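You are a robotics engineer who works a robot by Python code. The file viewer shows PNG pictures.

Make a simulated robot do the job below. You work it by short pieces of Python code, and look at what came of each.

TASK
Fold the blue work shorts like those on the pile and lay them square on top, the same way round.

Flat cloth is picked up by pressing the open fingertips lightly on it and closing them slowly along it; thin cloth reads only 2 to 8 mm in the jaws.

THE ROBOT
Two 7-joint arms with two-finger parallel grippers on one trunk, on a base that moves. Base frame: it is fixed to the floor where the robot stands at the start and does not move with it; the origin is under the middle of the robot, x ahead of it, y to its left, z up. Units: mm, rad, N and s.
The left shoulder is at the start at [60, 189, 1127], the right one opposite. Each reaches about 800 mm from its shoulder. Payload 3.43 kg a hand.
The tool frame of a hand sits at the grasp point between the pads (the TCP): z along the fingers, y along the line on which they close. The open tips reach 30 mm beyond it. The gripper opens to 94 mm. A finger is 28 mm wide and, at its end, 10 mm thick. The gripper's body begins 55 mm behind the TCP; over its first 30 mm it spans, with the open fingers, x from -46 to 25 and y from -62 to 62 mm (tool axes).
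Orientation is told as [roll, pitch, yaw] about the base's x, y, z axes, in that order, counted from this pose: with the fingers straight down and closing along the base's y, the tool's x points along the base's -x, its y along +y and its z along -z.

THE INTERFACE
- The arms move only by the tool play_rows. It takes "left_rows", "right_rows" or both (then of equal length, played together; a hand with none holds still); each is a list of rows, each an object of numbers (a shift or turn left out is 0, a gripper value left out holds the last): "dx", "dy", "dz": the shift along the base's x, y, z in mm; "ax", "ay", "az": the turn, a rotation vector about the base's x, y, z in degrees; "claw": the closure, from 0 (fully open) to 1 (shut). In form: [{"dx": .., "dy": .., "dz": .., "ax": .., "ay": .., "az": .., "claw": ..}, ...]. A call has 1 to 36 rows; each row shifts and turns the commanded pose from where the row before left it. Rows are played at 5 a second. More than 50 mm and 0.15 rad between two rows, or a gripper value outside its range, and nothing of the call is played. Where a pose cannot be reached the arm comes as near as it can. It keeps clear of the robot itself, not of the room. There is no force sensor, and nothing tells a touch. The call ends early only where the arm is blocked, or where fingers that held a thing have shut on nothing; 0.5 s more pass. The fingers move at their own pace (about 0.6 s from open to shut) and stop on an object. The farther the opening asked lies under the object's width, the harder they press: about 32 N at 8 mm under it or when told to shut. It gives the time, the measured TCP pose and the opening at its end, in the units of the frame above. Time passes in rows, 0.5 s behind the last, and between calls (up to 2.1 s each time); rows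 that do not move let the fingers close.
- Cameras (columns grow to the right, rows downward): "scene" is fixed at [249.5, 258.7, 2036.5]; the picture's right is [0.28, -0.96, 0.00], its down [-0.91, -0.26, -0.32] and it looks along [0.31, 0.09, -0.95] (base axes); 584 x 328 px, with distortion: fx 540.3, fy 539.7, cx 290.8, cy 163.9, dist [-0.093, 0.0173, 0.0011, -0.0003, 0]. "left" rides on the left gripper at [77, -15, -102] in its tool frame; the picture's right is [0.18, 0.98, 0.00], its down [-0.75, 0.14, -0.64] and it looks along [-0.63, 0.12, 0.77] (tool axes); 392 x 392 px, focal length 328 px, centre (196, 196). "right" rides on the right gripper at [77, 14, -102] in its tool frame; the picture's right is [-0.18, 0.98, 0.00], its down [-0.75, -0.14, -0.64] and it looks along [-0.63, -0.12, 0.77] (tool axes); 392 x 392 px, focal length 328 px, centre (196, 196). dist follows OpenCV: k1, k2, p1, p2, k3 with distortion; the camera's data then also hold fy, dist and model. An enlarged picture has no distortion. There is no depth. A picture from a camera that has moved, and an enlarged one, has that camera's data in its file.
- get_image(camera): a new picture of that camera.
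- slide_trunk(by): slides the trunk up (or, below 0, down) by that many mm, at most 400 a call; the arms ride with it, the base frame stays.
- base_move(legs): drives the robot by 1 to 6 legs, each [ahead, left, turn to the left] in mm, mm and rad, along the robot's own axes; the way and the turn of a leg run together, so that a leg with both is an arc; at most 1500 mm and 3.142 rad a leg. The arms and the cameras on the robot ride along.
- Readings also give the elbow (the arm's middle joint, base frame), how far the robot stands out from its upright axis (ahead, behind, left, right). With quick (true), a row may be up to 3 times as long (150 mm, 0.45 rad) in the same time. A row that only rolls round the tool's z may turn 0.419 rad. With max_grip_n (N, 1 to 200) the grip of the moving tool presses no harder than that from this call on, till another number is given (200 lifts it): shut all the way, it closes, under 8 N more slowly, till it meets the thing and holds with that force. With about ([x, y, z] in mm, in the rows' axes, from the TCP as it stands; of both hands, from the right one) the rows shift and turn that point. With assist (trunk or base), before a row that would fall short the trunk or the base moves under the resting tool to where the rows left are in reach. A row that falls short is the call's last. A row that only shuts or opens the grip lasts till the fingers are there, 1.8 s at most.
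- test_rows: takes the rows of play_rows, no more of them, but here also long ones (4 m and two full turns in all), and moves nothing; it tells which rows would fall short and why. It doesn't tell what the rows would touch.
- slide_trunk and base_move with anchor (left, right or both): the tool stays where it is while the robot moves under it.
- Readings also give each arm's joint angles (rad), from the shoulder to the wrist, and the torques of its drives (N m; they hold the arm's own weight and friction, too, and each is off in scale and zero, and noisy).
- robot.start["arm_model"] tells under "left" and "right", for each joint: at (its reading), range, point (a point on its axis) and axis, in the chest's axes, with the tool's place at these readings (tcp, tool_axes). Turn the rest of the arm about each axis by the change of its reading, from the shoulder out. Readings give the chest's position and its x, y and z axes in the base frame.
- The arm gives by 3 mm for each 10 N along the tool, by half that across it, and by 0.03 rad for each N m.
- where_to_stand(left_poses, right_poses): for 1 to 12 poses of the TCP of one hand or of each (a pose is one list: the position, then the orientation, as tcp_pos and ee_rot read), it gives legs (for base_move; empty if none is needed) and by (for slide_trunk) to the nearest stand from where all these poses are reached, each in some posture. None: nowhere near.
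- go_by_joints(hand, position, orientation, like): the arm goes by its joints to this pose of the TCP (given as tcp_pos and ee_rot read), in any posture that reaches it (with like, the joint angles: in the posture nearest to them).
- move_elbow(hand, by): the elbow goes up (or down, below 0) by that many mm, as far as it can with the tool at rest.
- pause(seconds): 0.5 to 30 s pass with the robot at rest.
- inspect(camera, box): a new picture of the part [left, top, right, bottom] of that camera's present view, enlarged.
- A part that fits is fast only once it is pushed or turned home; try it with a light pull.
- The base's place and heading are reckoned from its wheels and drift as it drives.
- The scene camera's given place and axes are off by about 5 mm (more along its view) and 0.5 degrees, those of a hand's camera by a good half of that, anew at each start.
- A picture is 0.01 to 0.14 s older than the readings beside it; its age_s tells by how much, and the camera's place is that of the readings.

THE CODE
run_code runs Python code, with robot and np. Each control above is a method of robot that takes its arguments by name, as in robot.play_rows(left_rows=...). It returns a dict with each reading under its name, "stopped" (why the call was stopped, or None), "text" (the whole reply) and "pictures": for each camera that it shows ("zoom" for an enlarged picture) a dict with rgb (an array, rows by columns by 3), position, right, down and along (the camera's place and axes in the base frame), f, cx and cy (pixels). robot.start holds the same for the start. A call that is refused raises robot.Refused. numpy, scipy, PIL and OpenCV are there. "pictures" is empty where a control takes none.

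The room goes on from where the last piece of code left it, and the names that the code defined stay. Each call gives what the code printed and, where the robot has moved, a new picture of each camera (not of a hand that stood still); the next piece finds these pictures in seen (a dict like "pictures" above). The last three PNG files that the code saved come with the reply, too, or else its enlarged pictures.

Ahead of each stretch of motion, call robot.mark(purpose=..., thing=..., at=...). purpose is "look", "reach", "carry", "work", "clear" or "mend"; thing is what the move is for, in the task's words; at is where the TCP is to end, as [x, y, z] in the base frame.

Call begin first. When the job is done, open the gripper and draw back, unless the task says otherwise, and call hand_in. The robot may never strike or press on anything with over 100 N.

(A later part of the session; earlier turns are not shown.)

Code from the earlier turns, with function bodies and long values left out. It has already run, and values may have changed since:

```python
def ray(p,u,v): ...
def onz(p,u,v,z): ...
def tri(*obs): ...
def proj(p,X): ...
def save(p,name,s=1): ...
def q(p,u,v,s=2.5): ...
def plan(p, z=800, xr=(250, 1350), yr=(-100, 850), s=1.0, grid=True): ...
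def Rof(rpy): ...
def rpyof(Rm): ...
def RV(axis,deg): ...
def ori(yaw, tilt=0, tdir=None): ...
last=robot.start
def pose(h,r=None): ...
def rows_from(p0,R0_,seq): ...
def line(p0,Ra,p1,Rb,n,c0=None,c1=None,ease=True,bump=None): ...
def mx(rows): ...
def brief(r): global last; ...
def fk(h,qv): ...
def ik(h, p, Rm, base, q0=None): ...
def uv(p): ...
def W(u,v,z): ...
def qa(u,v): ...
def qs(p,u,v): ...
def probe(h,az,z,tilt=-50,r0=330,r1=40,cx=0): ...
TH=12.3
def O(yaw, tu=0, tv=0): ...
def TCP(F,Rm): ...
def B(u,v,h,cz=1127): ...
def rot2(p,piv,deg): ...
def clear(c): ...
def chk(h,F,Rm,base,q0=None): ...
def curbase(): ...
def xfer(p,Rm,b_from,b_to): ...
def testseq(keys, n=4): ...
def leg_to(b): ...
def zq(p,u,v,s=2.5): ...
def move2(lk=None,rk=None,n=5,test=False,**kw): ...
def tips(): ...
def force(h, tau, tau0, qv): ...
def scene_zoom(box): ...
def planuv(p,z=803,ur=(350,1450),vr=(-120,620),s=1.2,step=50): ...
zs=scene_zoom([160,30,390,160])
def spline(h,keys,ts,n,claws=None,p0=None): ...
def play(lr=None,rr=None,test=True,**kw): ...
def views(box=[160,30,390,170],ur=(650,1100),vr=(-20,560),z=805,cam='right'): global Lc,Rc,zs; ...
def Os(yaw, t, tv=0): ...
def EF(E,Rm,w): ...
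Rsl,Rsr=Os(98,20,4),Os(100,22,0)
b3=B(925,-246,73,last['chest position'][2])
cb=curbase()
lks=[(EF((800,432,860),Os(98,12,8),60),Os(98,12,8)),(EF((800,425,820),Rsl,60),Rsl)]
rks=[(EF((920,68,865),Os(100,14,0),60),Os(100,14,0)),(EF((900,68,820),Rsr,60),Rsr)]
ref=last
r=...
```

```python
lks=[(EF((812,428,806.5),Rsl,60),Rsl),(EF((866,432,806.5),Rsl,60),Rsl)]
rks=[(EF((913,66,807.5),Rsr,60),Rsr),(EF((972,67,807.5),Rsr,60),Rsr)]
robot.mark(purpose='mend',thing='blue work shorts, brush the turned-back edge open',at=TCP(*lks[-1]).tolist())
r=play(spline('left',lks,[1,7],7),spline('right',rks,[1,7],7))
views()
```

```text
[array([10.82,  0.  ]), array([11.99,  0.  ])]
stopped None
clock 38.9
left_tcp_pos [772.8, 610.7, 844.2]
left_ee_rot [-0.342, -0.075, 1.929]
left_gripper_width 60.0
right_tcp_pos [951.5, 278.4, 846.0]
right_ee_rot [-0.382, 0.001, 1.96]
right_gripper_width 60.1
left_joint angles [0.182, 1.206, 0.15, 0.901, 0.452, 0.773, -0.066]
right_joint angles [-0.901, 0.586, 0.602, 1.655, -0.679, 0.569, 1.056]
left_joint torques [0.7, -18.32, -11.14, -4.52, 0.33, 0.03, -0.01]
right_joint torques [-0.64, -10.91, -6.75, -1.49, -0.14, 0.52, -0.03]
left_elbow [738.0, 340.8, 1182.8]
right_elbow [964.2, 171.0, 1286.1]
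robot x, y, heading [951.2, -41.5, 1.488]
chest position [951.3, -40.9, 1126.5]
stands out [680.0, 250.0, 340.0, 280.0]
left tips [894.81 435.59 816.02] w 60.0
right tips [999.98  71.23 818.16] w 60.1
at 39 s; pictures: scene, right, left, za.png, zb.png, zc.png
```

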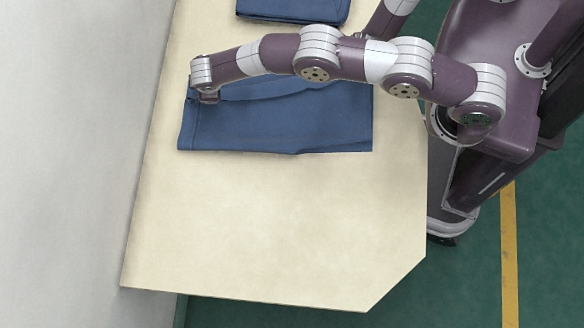

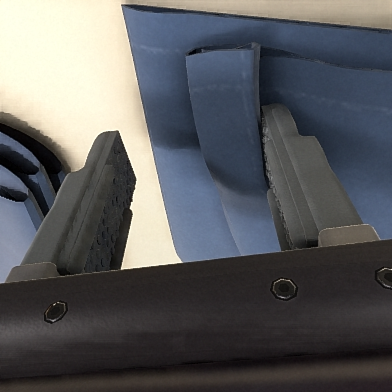

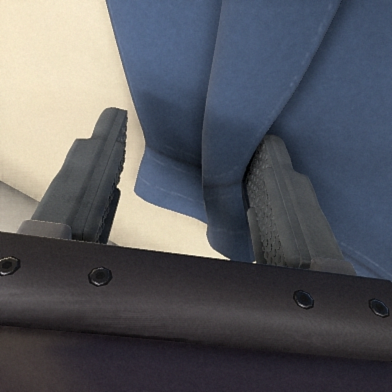

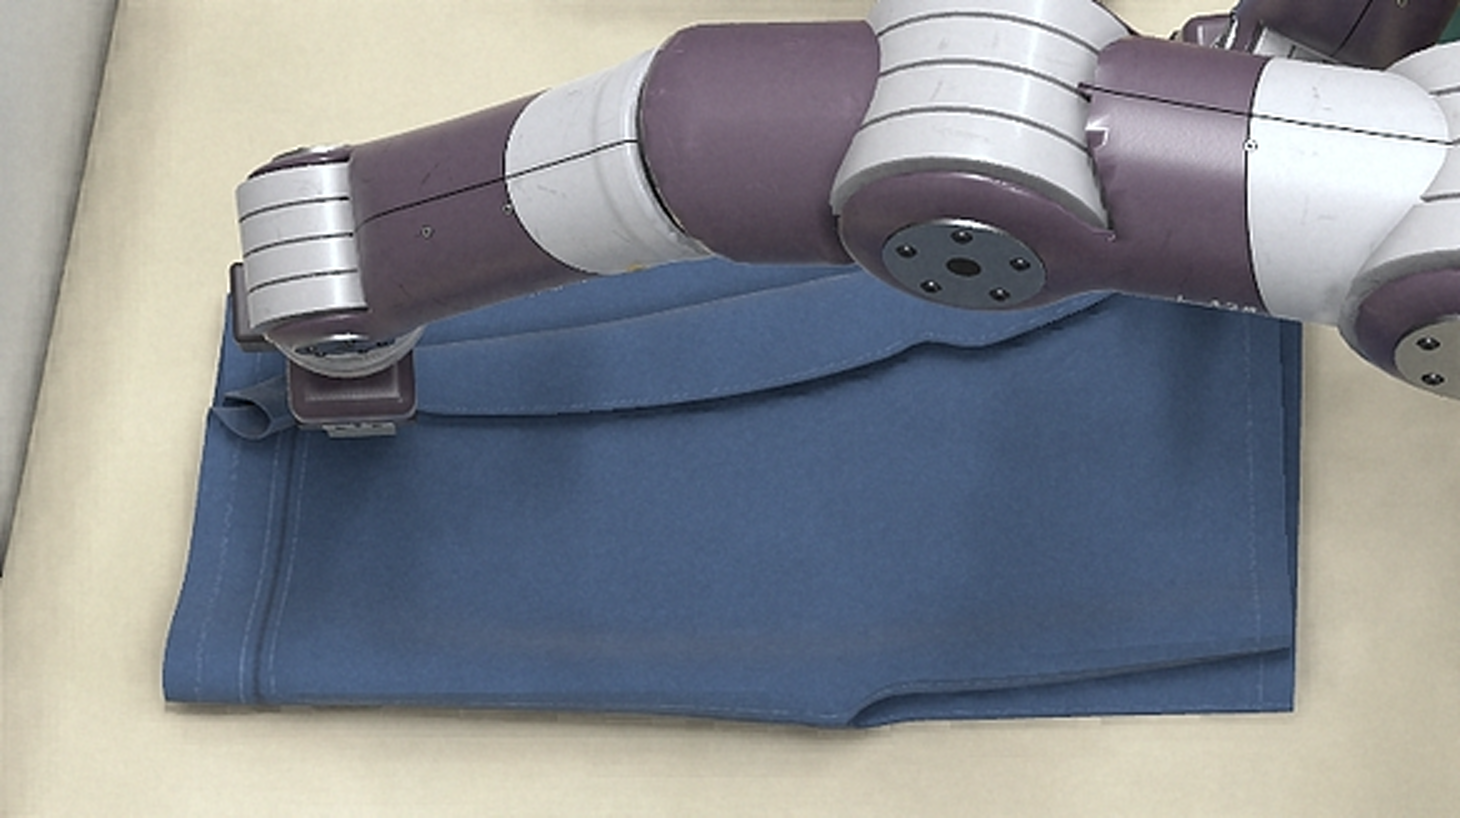

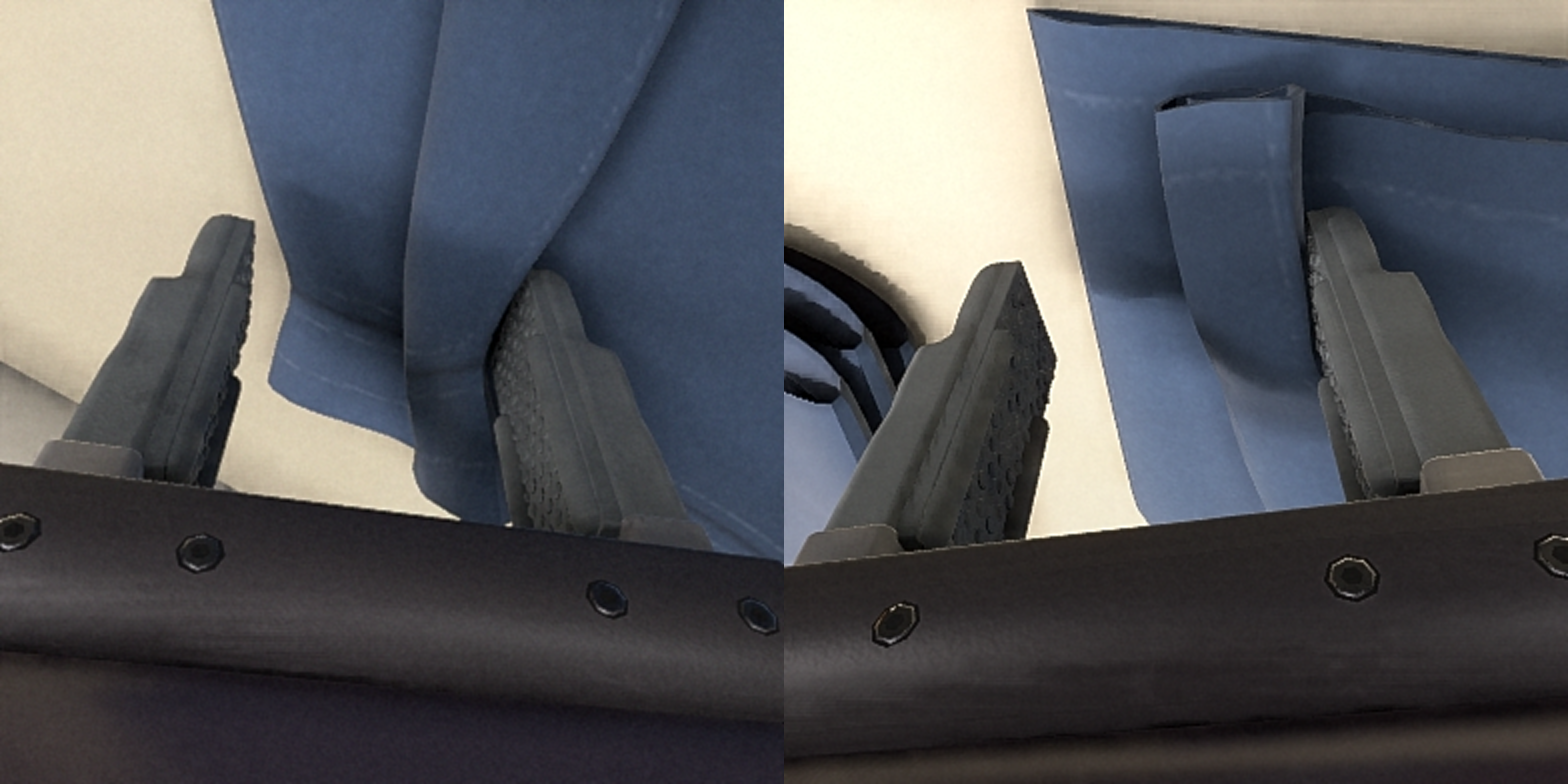

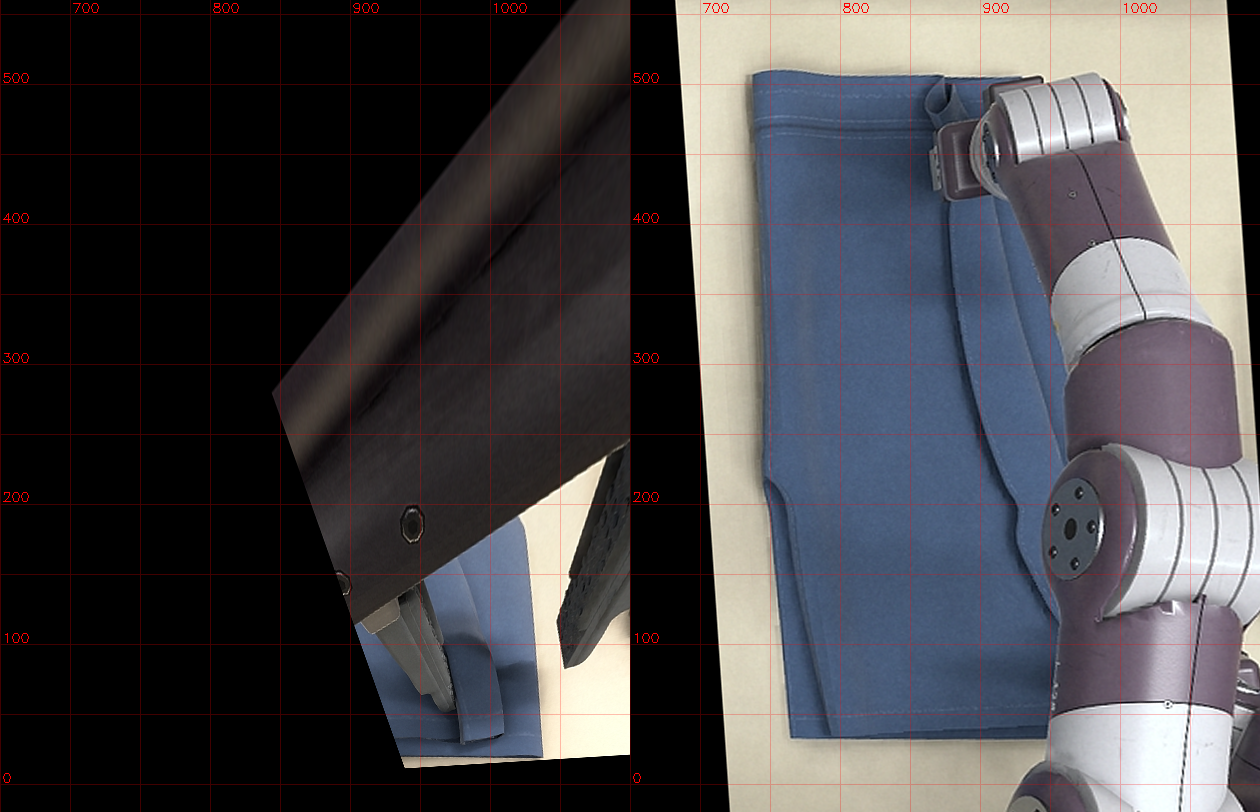

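```python
Rsl2=Os(98,20,7)
lks=[(EF((945,436,806.5),Rsl2,60),Rsl2),(EF((968,436,806.5),Rsl2,60),Rsl2)]
rks=[(EF((1032,62,807),Rsr,60),Rsr),(EF((1056,58,807),Rsr,60),Rsr)]
robot.mark(purpose='mend',thing='blue work shorts, brush the turned-back edge open',at=TCP(*lks[-1]).tolist())
r=play(spline('left',lks,[7,9],9),spline('right',rks,[7,9],9))
views()
```

```text
[array([13.48,  0.01]), array([11.56,  0.  ])]
stopped None
clock 41.0
left_tcp_pos [872.2, 633.5, 844.8]
left_ee_rot [-0.354, -0.119, 1.924]
left_gripper_width 60.0
right_tcp_pos [1034.5, 288.6, 846.4]
right_ee_rot [-0.384, 0.004, 1.962]
right_gripper_width 60.2
left_joint angles [0.0, 1.288, 0.099, 0.803, 0.412, 0.733, 0.134]
right_joint angles [-0.698, 0.443, 0.752, 1.756, -0.951, 0.464, 1.141]
left_joint torques [0.81, -19.65, -11.18, -4.3, 0.28, -0.17, -0.04]
right_joint torques [-0.53, -9.63, -5.99, -0.66, -0.05, 0.71, -0.06]
left_elbow [794.0, 346.0, 1165.8]
right_elbow [1013.1, 188.0, 1296.1]
robot x, y, heading [951.2, -41.5, 1.488]
chest position [952.2, -40.6, 1126.5]
stands out [700.0, 250.0, 260.0, 280.0]
left tips [996.97 437.9  816.86] w 60.0
right tips [1083.32   63.46  818.59] w 60.2
at 41 s; pictures: scene, right, left, za.png, zb.png, zc.png
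```

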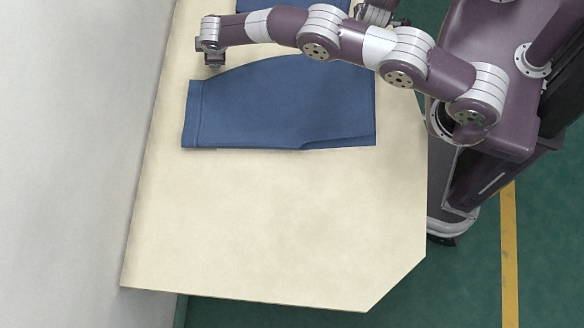

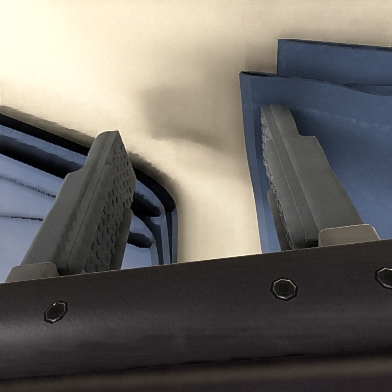

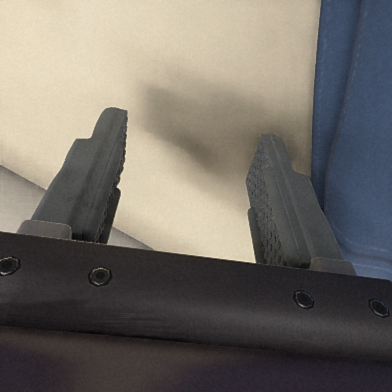

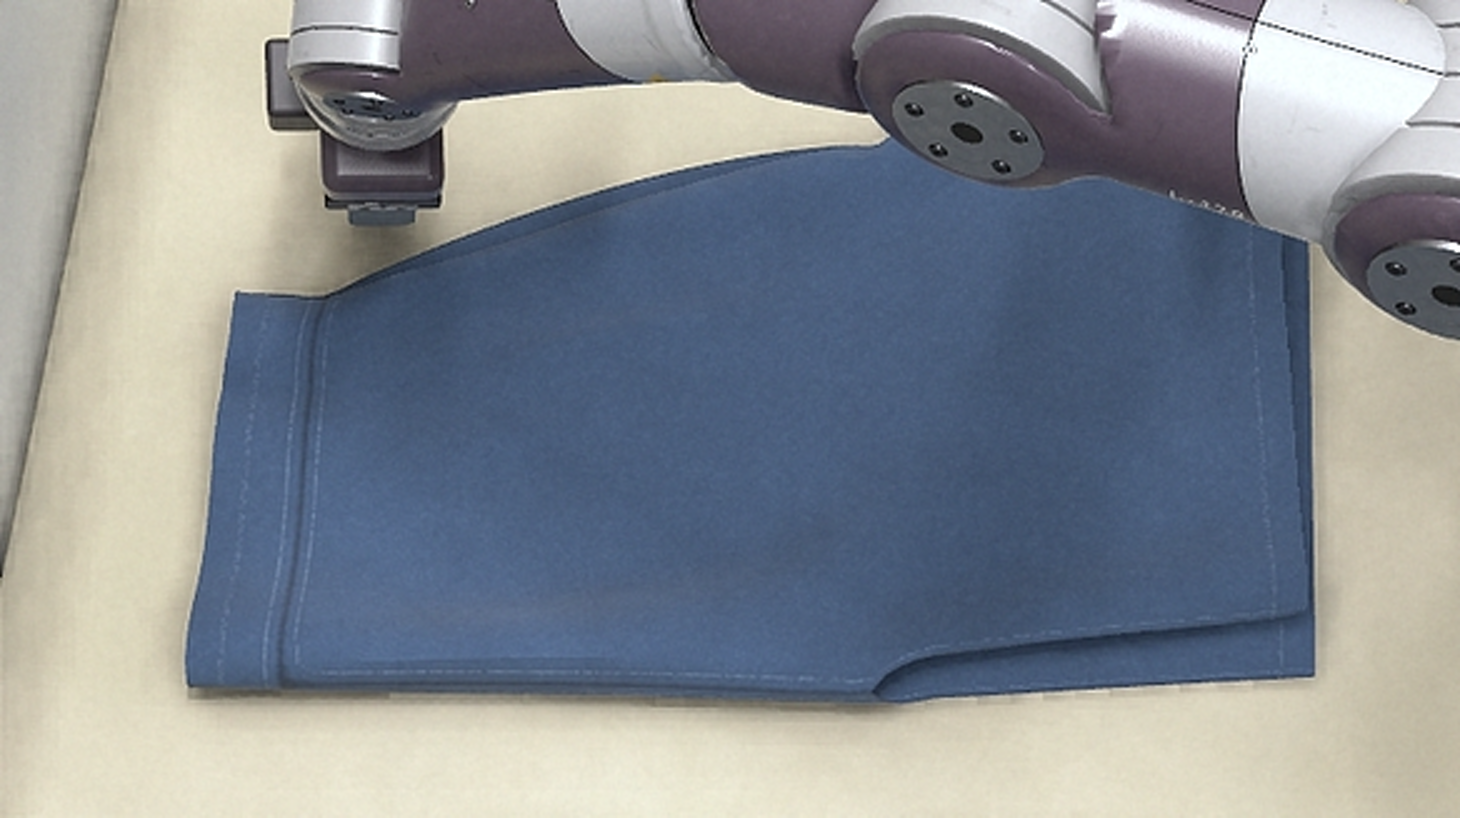

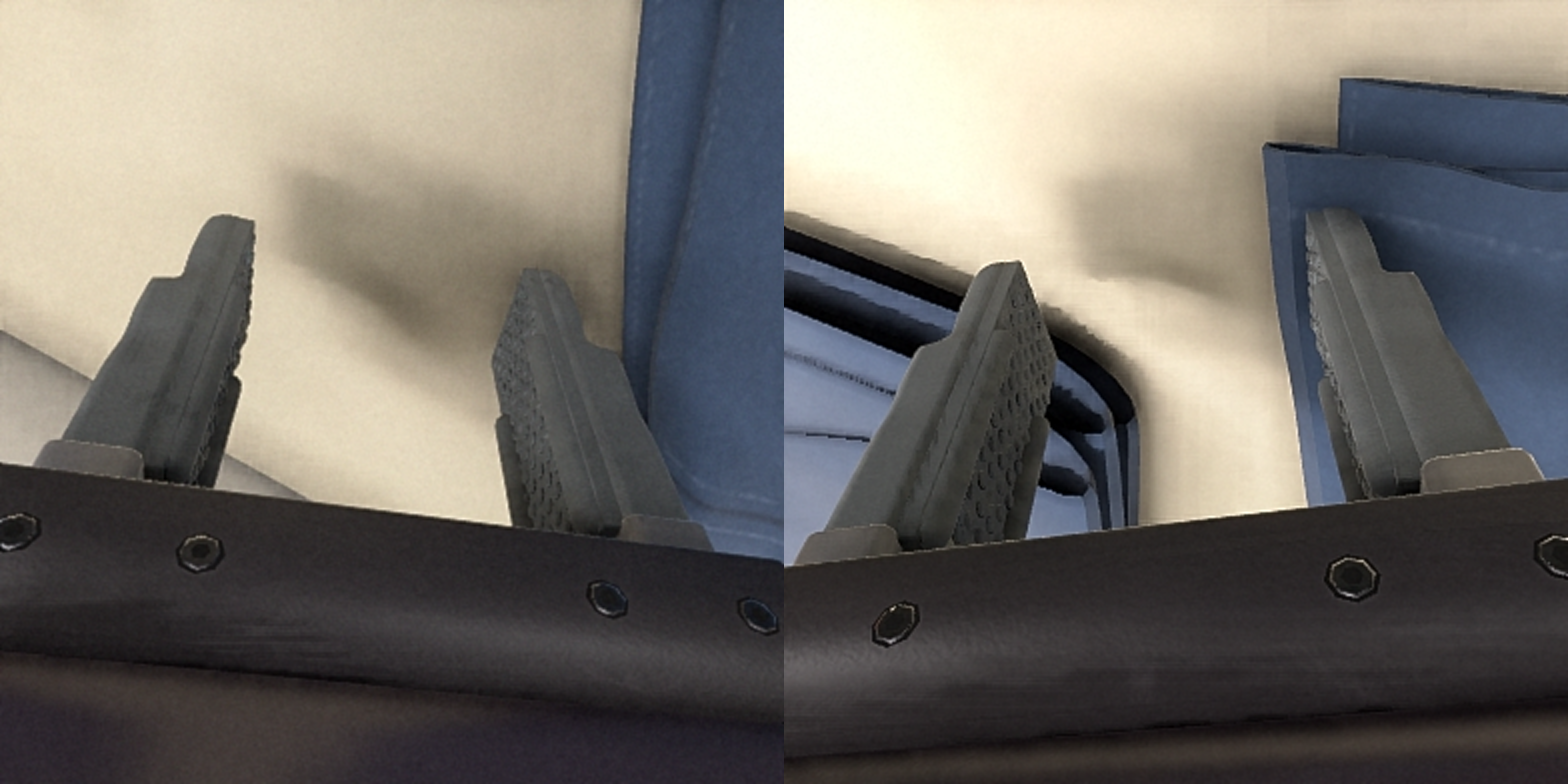

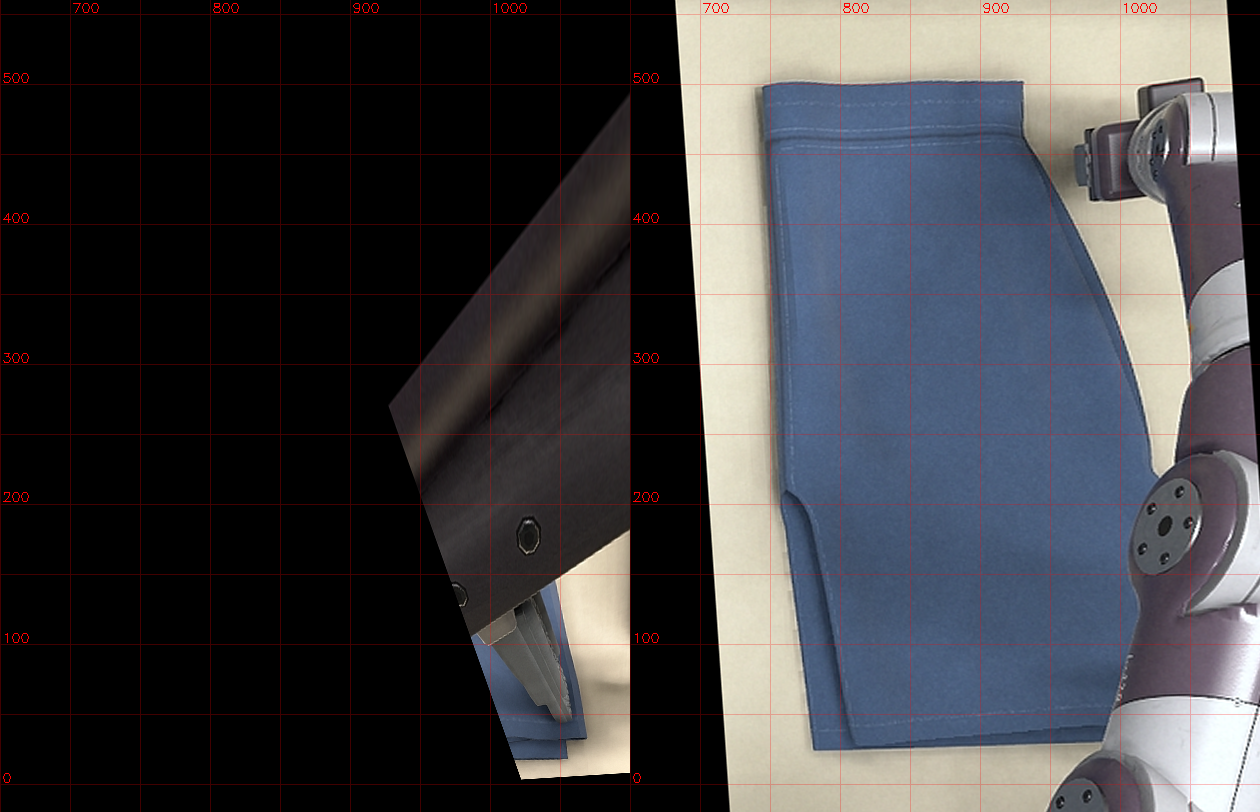

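```python
import itertools,time
np.set_printoptions(precision=2,suppress=True)
def Ol(yaw,t,s=0):
    # first lean s about the closing line (away from the camera side), then lean t about the fold line
    a=np.radians(yaw+TH);fw=np.array([np.cos(a),np.sin(a),0]);rt=np.array([np.sin(a),-np.cos(a),0])
    return RV(fw,-t)@RV(rt,s)@ori(yaw+TH)
def margin(h,F,Rm,bb):
    qv,e,pts,d=chk(h,F,Rm,bb)
    return (-e if e>1 else min((0.96-qv[5])*100,590-d)),qv,pts
t0=time.time();res=[]
for cu,hd,cz in itertools.product((820,880,940),(25,40,55),(1127,1200)):
    cv=-400
    while clear(np.array([cu,cv+5.]))>160: cv+=5
    bb=B(cu,cv,hd,cz);ms=[]
    for h,v0 in (('left',362),('right',159)):
        ms.append(max(margin(h,(1365,v0-12,1075),Ol(87,t,s),bb)[0] for t,s in ((35,20),(45,20),(25,20))))
        ms.append(margin(h,(1150,v0,870),Ol(87,50,15),bb)[0])
        ms.append(margin(h,(1090,v0,885),Ol(87,45,15),bb)[0])
    res.append((min(ms),cu,cv,hd,cz,np.round(ms)))
for x in sorted(res,key=lambda x:-x[0])[:10]: print(x)
print(time.time()-t0)
```

```text
(np.float64(4.9802854138740855), 820, -265, 25, 1200, array([51., 33., 33., 33.,  5.,  5.]))
(np.float64(4.154793311948197), 820, -265, 40, 1200, array([ 4., 38., 38., 42.,  5.,  6.]))
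(np.float64(2.5812159197927342), 820, -265, 25, 1127, array([42., 33., 32., 23.,  4.,  3.]))
(np.float64(0.007000000000012552), 880, -255, 25, 1127, array([57., 25., 25., 24.,  0.,  0.]))
(np.float64(0.007000000000012552), 880, -255, 25, 1200, array([61., 25., 26., 35.,  0.,  0.]))
(np.float64(0.007000000000012552), 880, -255, 40, 1127, array([48., 31., 31., 31.,  0.,  0.]))
(np.float64(0.007000000000012552), 880, -255, 40, 1200, array([57., 32., 32., 42.,  0.,  0.]))
(np.float64(0.007000000000012552), 880, -255, 55, 1200, array([ 6., 35., 35., 52.,  0.,  2.]))
(np.float64(-1.9723986783491227), 880, -255, 55, 1127, array([-2., 35., 34., 38.,  0.,  0.]))
(np.float64(-2.391200314006195), 940, -240, 55, 1200, array([59., 29., 29., 51., -2.,  0.]))
11.902281999588013
at 41 s; pictures: none, as the robot has not moved
```

```python
Rg=O(182)
lks=[((985,425,862),Os(108,15,6)),((870,320,885),O(148,3,3)),((776,250,838),Rg)]
rks=[((1070,62,868),Os(110,16,0)),((1025,165,890),O(148,3,0)),((980,256,838),Rg)]
robot.mark(purpose='reach',thing='blue work shorts, half-length line',at=TCP((776,250,803),Rg).tolist())
r=play(spline('left',lks,[3,9,15],16,claws=[.36,.36,.3,.24]),spline('right',rks,[3,9,15],16,claws=[.36,.36,.3,.24]))
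if r: views()
```

```text
[array([34.38,  0.14]), array([27.14,  0.13])]
stopped None
clock 45.1
left_tcp_pos [703.2, 409.8, 868.4]
left_ee_rot [0.006, 0.0, -2.894]
left_gripper_width 71.9
right_tcp_pos [903.1, 458.6, 867.4]
right_ee_rot [-0.004, -0.003, -2.892]
right_gripper_width 72.0
left_joint angles [0.251, 0.599, 0.431, 1.705, 0.0, 0.408, 1.648]
right_joint angles [-0.567, 1.079, 0.04, 1.234, 0.003, 0.782, -1.335]
left_joint torques [0.52, -13.18, -8.97, -2.64, -0.04, 0.06, 0.03]
right_joint torques [0.3, -16.05, -8.18, -2.87, -0.08, -0.05, -0.12]
left_elbow [728.0, 271.9, 1310.0]
right_elbow [1006.1, 265.1, 1240.0]
robot x, y, heading [951.2, -41.5, 1.488]
chest position [951.3, -40.8, 1126.5]
stands out [550.0, 250.0, 330.0, 280.0]
left tips [774.36 250.41 838.4 ] w 71.9
right tips [979.97 255.8  837.4 ] w 72.0
at 45 s; pictures: scene, right, left, za.png, zb.png, zc.png
```

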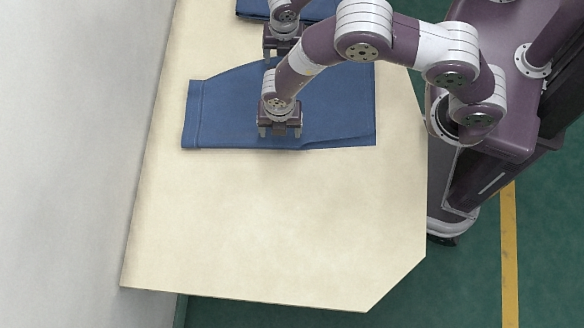

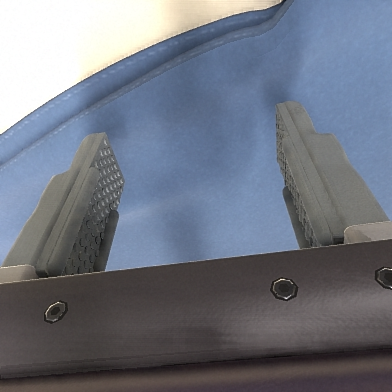

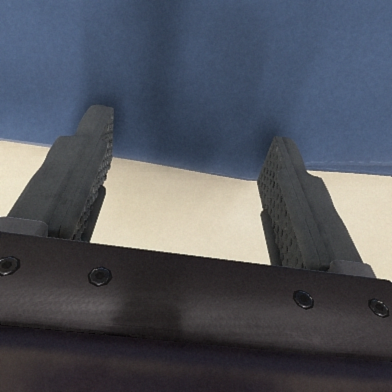

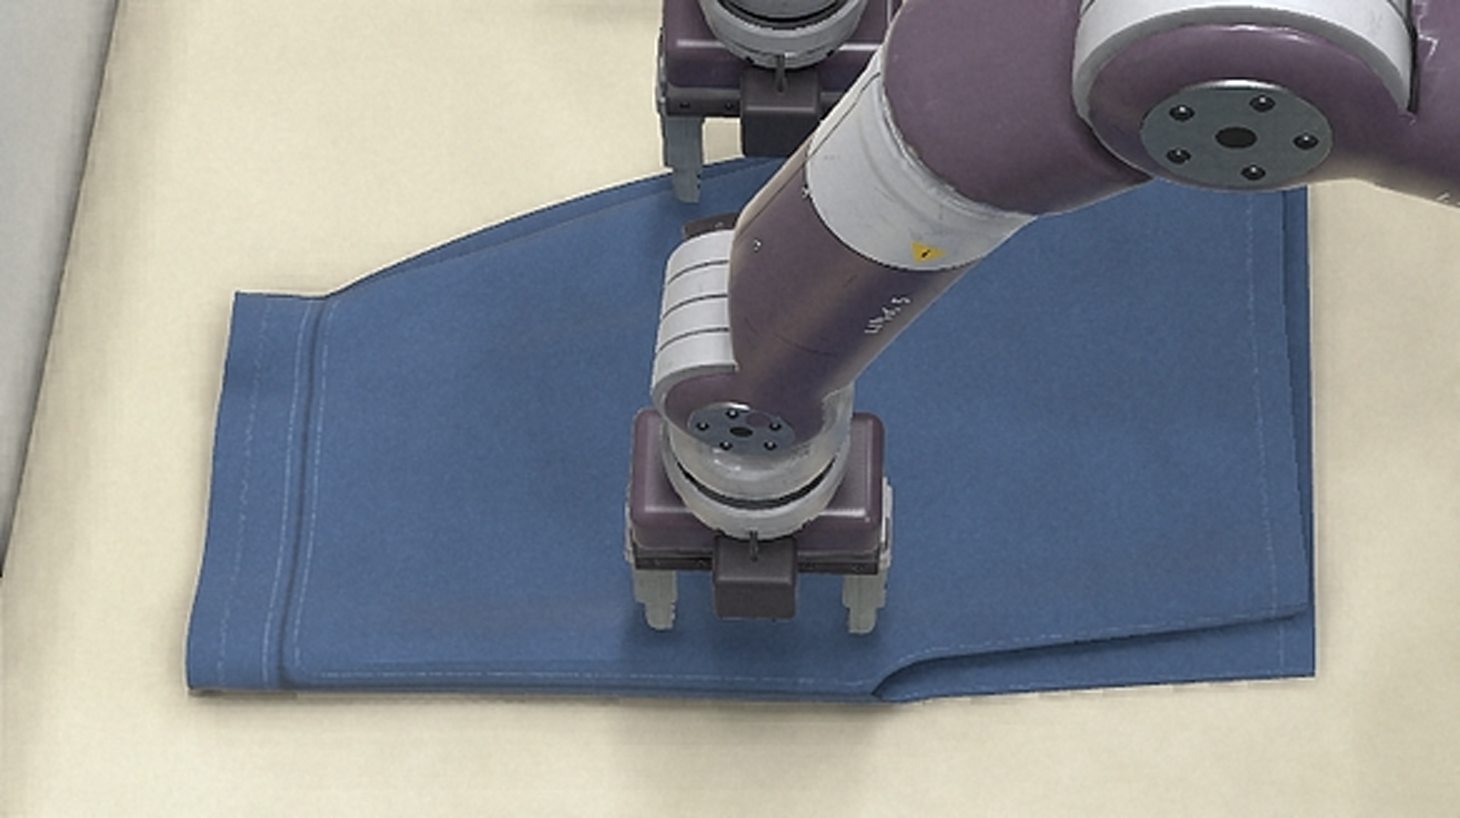

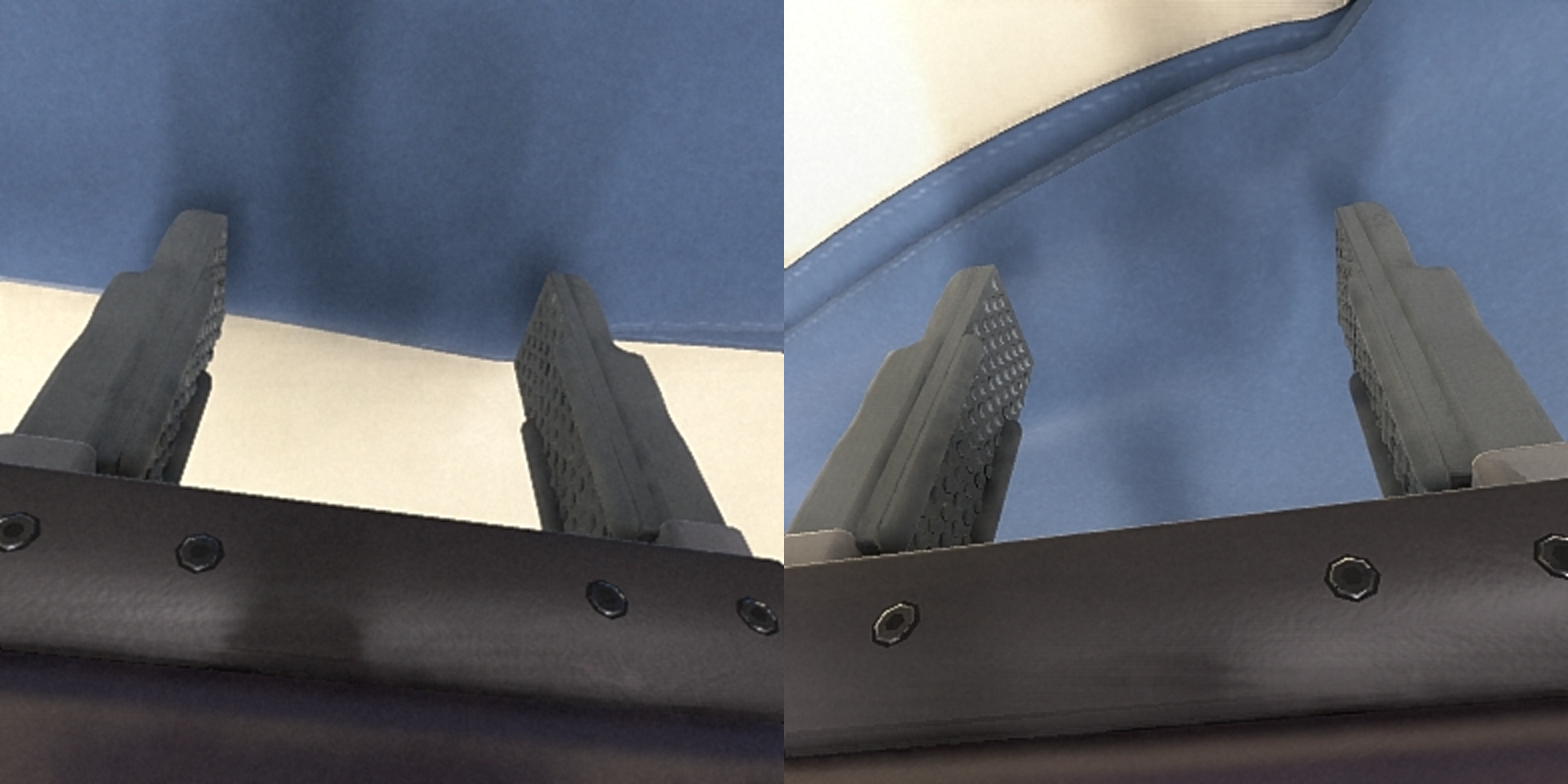

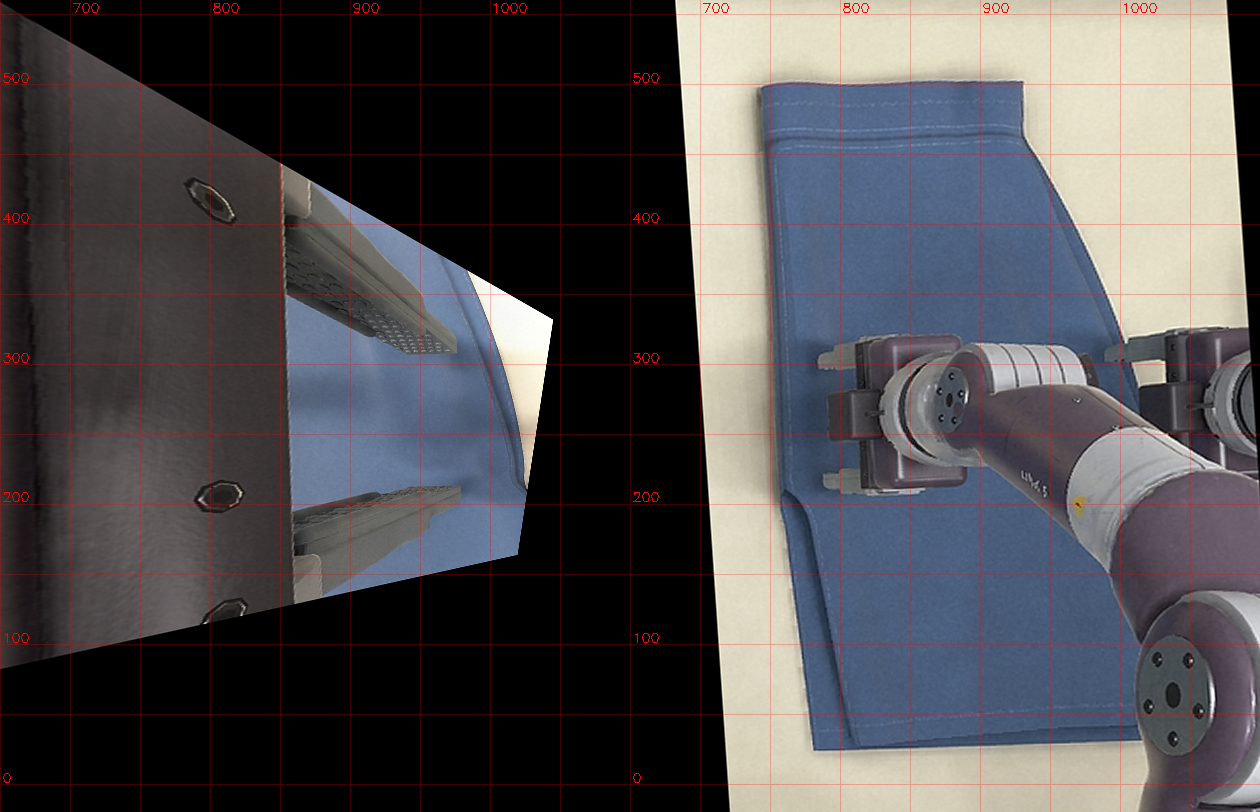

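```python
for n_,p_,z_ in (('L +v finger',(660,627),838),('L -v finger',(862,631),838),('R +v finger',(688,201),837),('waist spine',(189,686),812),('waist out',(236,293),810),('hem low in',(1314,676),802),('hem top in',(1307,610),810),('hem low far',(1307,195),802),('hem top far',(1283,195),810),('spine mid',(760,695),808),('crotch',(875,694),810)):
    print(n_,uv(onz(*zq(zs,*p_),z_)))
for p_ in ((196,128),(260,150),(130,85),(100,118),(282,6),(262,34)): print(p_,uv(onz(Rc,*p_,806)))
for p_ in ((112,156),(180,166),(250,180),(330,172)): print(p_,uv(onz(Lc,*p_,812)))
```

```text
L +v finger [771.46 299.08 838.  ]
L -v finger [775.31 215.67 838.  ]
R +v finger [970.96 303.78 837.  ]
waist spine [741.89 496.16 812.  ]
waist out [927.23 500.56 810.  ]
hem low in [782.06  23.89 802.  ]
hem top in [808.68  28.48 810.  ]
hem low far [1012.23   30.8   802.  ]
hem top far [1006.89   42.53  810.  ]
spine mid [755.48 257.03 808.  ]
crotch [758.43 208.8  810.  ]
(196, 128) [971.17 256.95 806.  ]
(260, 150) [951.56 222.35 806.  ]
(130, 85) [1000.07  286.27  806.  ]
(100, 118) [984.87 307.41 806.  ]
(282, 6) [1024.15  211.03  806.  ]
(262, 34) [1014.1   219.88  806.  ]
(112, 156) [741.64 292.09 812.  ]
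(180, 166) [743.11 253.04 812.  ]
(250, 180) [742.05 209.88 812.  ]
(330, 172) [757.84 165.44 812.  ]
at 45 s; pictures: none, as the robot has not moved
```

```python
ref=last
r=play(spline('left',[((768,251,800.5),Rg)],[1],5),spline('right',[((980,259,800.5),Rg)],[1],5),test=False)
for h in ('left','right'): print(h,force(h,last[h+'_joint torques'],ref[h+'_joint torques'],last[h+'_joint angles']))
```

```text
[array([9.16, 0.  ]), array([8.83, 0.  ])]
stopped None
clock 46.8
left_tcp_pos [697.5, 409.4, 831.7]
left_ee_rot [-0.002, 0.0, -2.894]
left_gripper_width 71.9
right_tcp_pos [902.8, 462.2, 830.8]
right_ee_rot [0.003, -0.001, -2.894]
right_gripper_width 69.3
left_joint angles [0.267, 0.689, 0.464, 1.655, 0.0, 0.33, 1.632]
right_joint angles [-0.565, 1.178, 0.047, 1.157, 0.005, 0.761, -1.339]
left_joint torques [1.35, -12.04, -7.13, -1.4, -0.06, 0.03, -0.06]
right_joint torques [0.39, -15.68, -7.78, -2.19, -0.1, -0.07, -0.12]
left_elbow [721.0, 287.0, 1282.0]
right_elbow [1002.2, 274.0, 1209.1]
robot x, y, heading [951.3, -41.5, 1.488]
chest position [951.5, -41.3, 1126.6]
stands out [550.0, 250.0, 340.0, 280.0]
left tips [768.7  251.47 801.7 ] w 71.9
right tips [980.51 259.18 800.8 ] w 69.3
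left (array([ 2.55, -1.5 ,  2.16]), np.float64(4.595858280113041))
right (array([0.83, 0.73, 0.19]), np.float64(1.070044025309482))
at 47 s; pictures: scene, right, left
```

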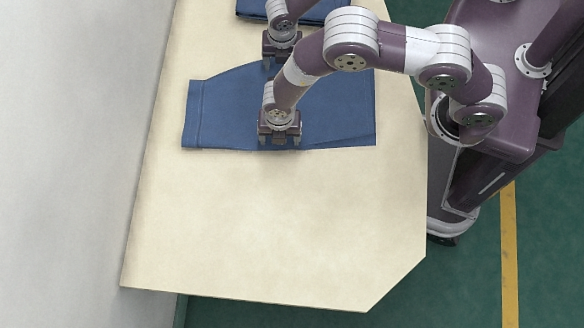

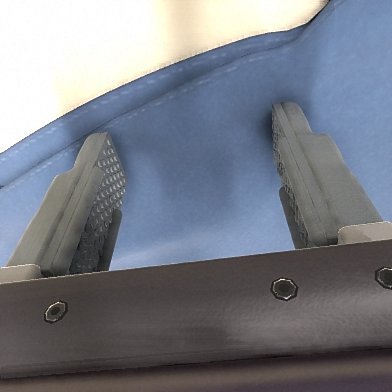

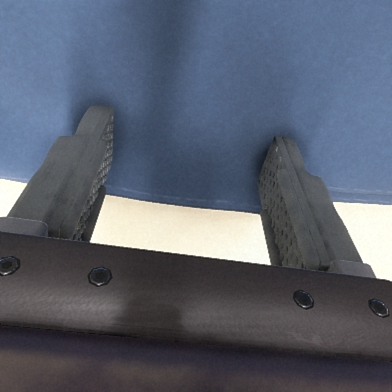

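```python
r=robot.play_rows(left_rows=[dict(dz=-1.5)],right_rows=[dict(dz=-4)]);brief(r);tips()
for h in ('left','right'): print(h,force(h,last[h+'_joint torques'],ref[h+'_joint torques'],last[h+'_joint angles']))
```

```text
stopped None
clock 47.5
left_tcp_pos [697.6, 409.1, 831.4]
left_ee_rot [-0.003, 0.002, -2.894]
left_gripper_width 71.8
right_tcp_pos [902.8, 462.3, 829.6]
right_ee_rot [0.005, -0.003, -2.894]
right_gripper_width 69.4
left_joint angles [0.267, 0.691, 0.464, 1.653, 0.002, 0.328, 1.63]
right_joint angles [-0.564, 1.187, 0.044, 1.147, 0.007, 0.768, -1.34]
left_joint torques [0.96, -10.77, -6.12, -0.78, -0.08, 0.28, -0.09]
right_joint torques [0.52, -12.14, -6.32, -1.82, -0.11, -0.18, -0.1]
left_elbow [721.0, 288.0, 1282.1]
right_elbow [1002.0, 275.1, 1207.1]
robot x, y, heading [951.2, -41.5, 1.488]
chest position [951.9, -42.3, 1126.6]
stands out [560.0, 250.0, 340.0, 280.0]
left tips [768.79 251.19 801.4 ] w 71.8
right tips [980.48 259.21 799.6 ] w 69.4
left (array([ 2.99, -0.36,  4.8 ]), np.float64(8.099507042785932))
right (array([-1.77, -0.65,  7.98]), np.float64(6.491266485816244))
at 48 s; pictures: scene
```

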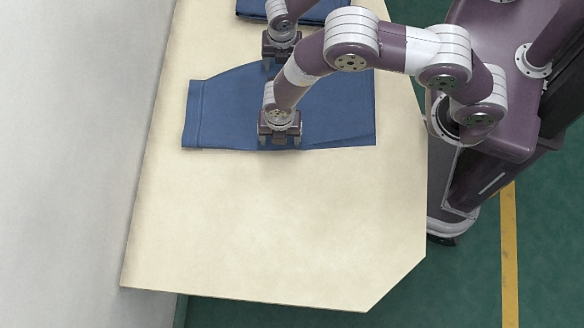

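```python
robot.mark(purpose='work',thing='blue work shorts, pinch the cross fold',at=pose('left')[0].tolist())
rows=[dict(claw=float(c)) for c in np.linspace(0.25,1,10)[1:]]+[dict(claw=1.0)]
r=robot.play_rows(left_rows=rows,right_rows=rows);brief(r);tips()
views()
```

```text
stopped None
clock 51.5
left_tcp_pos [697.7, 408.8, 831.6]
left_ee_rot [-0.007, 0.002, -2.893]
left_gripper_width 8.9
right_tcp_pos [902.1, 462.3, 830.2]
right_ee_rot [-0.005, 0.0, -2.894]
right_gripper_width 10.6
left_joint angles [0.267, 0.689, 0.466, 1.655, 0.003, 0.323, 1.627]
right_joint angles [-0.567, 1.178, 0.049, 1.155, -0.002, 0.752, -1.33]
left_joint torques [1.52, -11.1, -6.78, -1.43, -0.12, -0.18, -0.03]
right_joint torques [0.19, -12.28, -5.82, -1.3, -0.18, 0.1, -0.05]
left_elbow [721.0, 286.8, 1281.8]
right_elbow [1002.0, 273.9, 1208.3]
robot x, y, heading [951.2, -41.5, 1.488]
chest position [952.0, -42.5, 1126.4]
stands out [550.0, 250.0, 340.0, 280.0]
left tips [768.82 251.   801.6 ] w 8.9
right tips [979.87 259.66 800.2 ] w 10.6
at 52 s; pictures: scene, right, left, za.png, zb.png, zc.png
```

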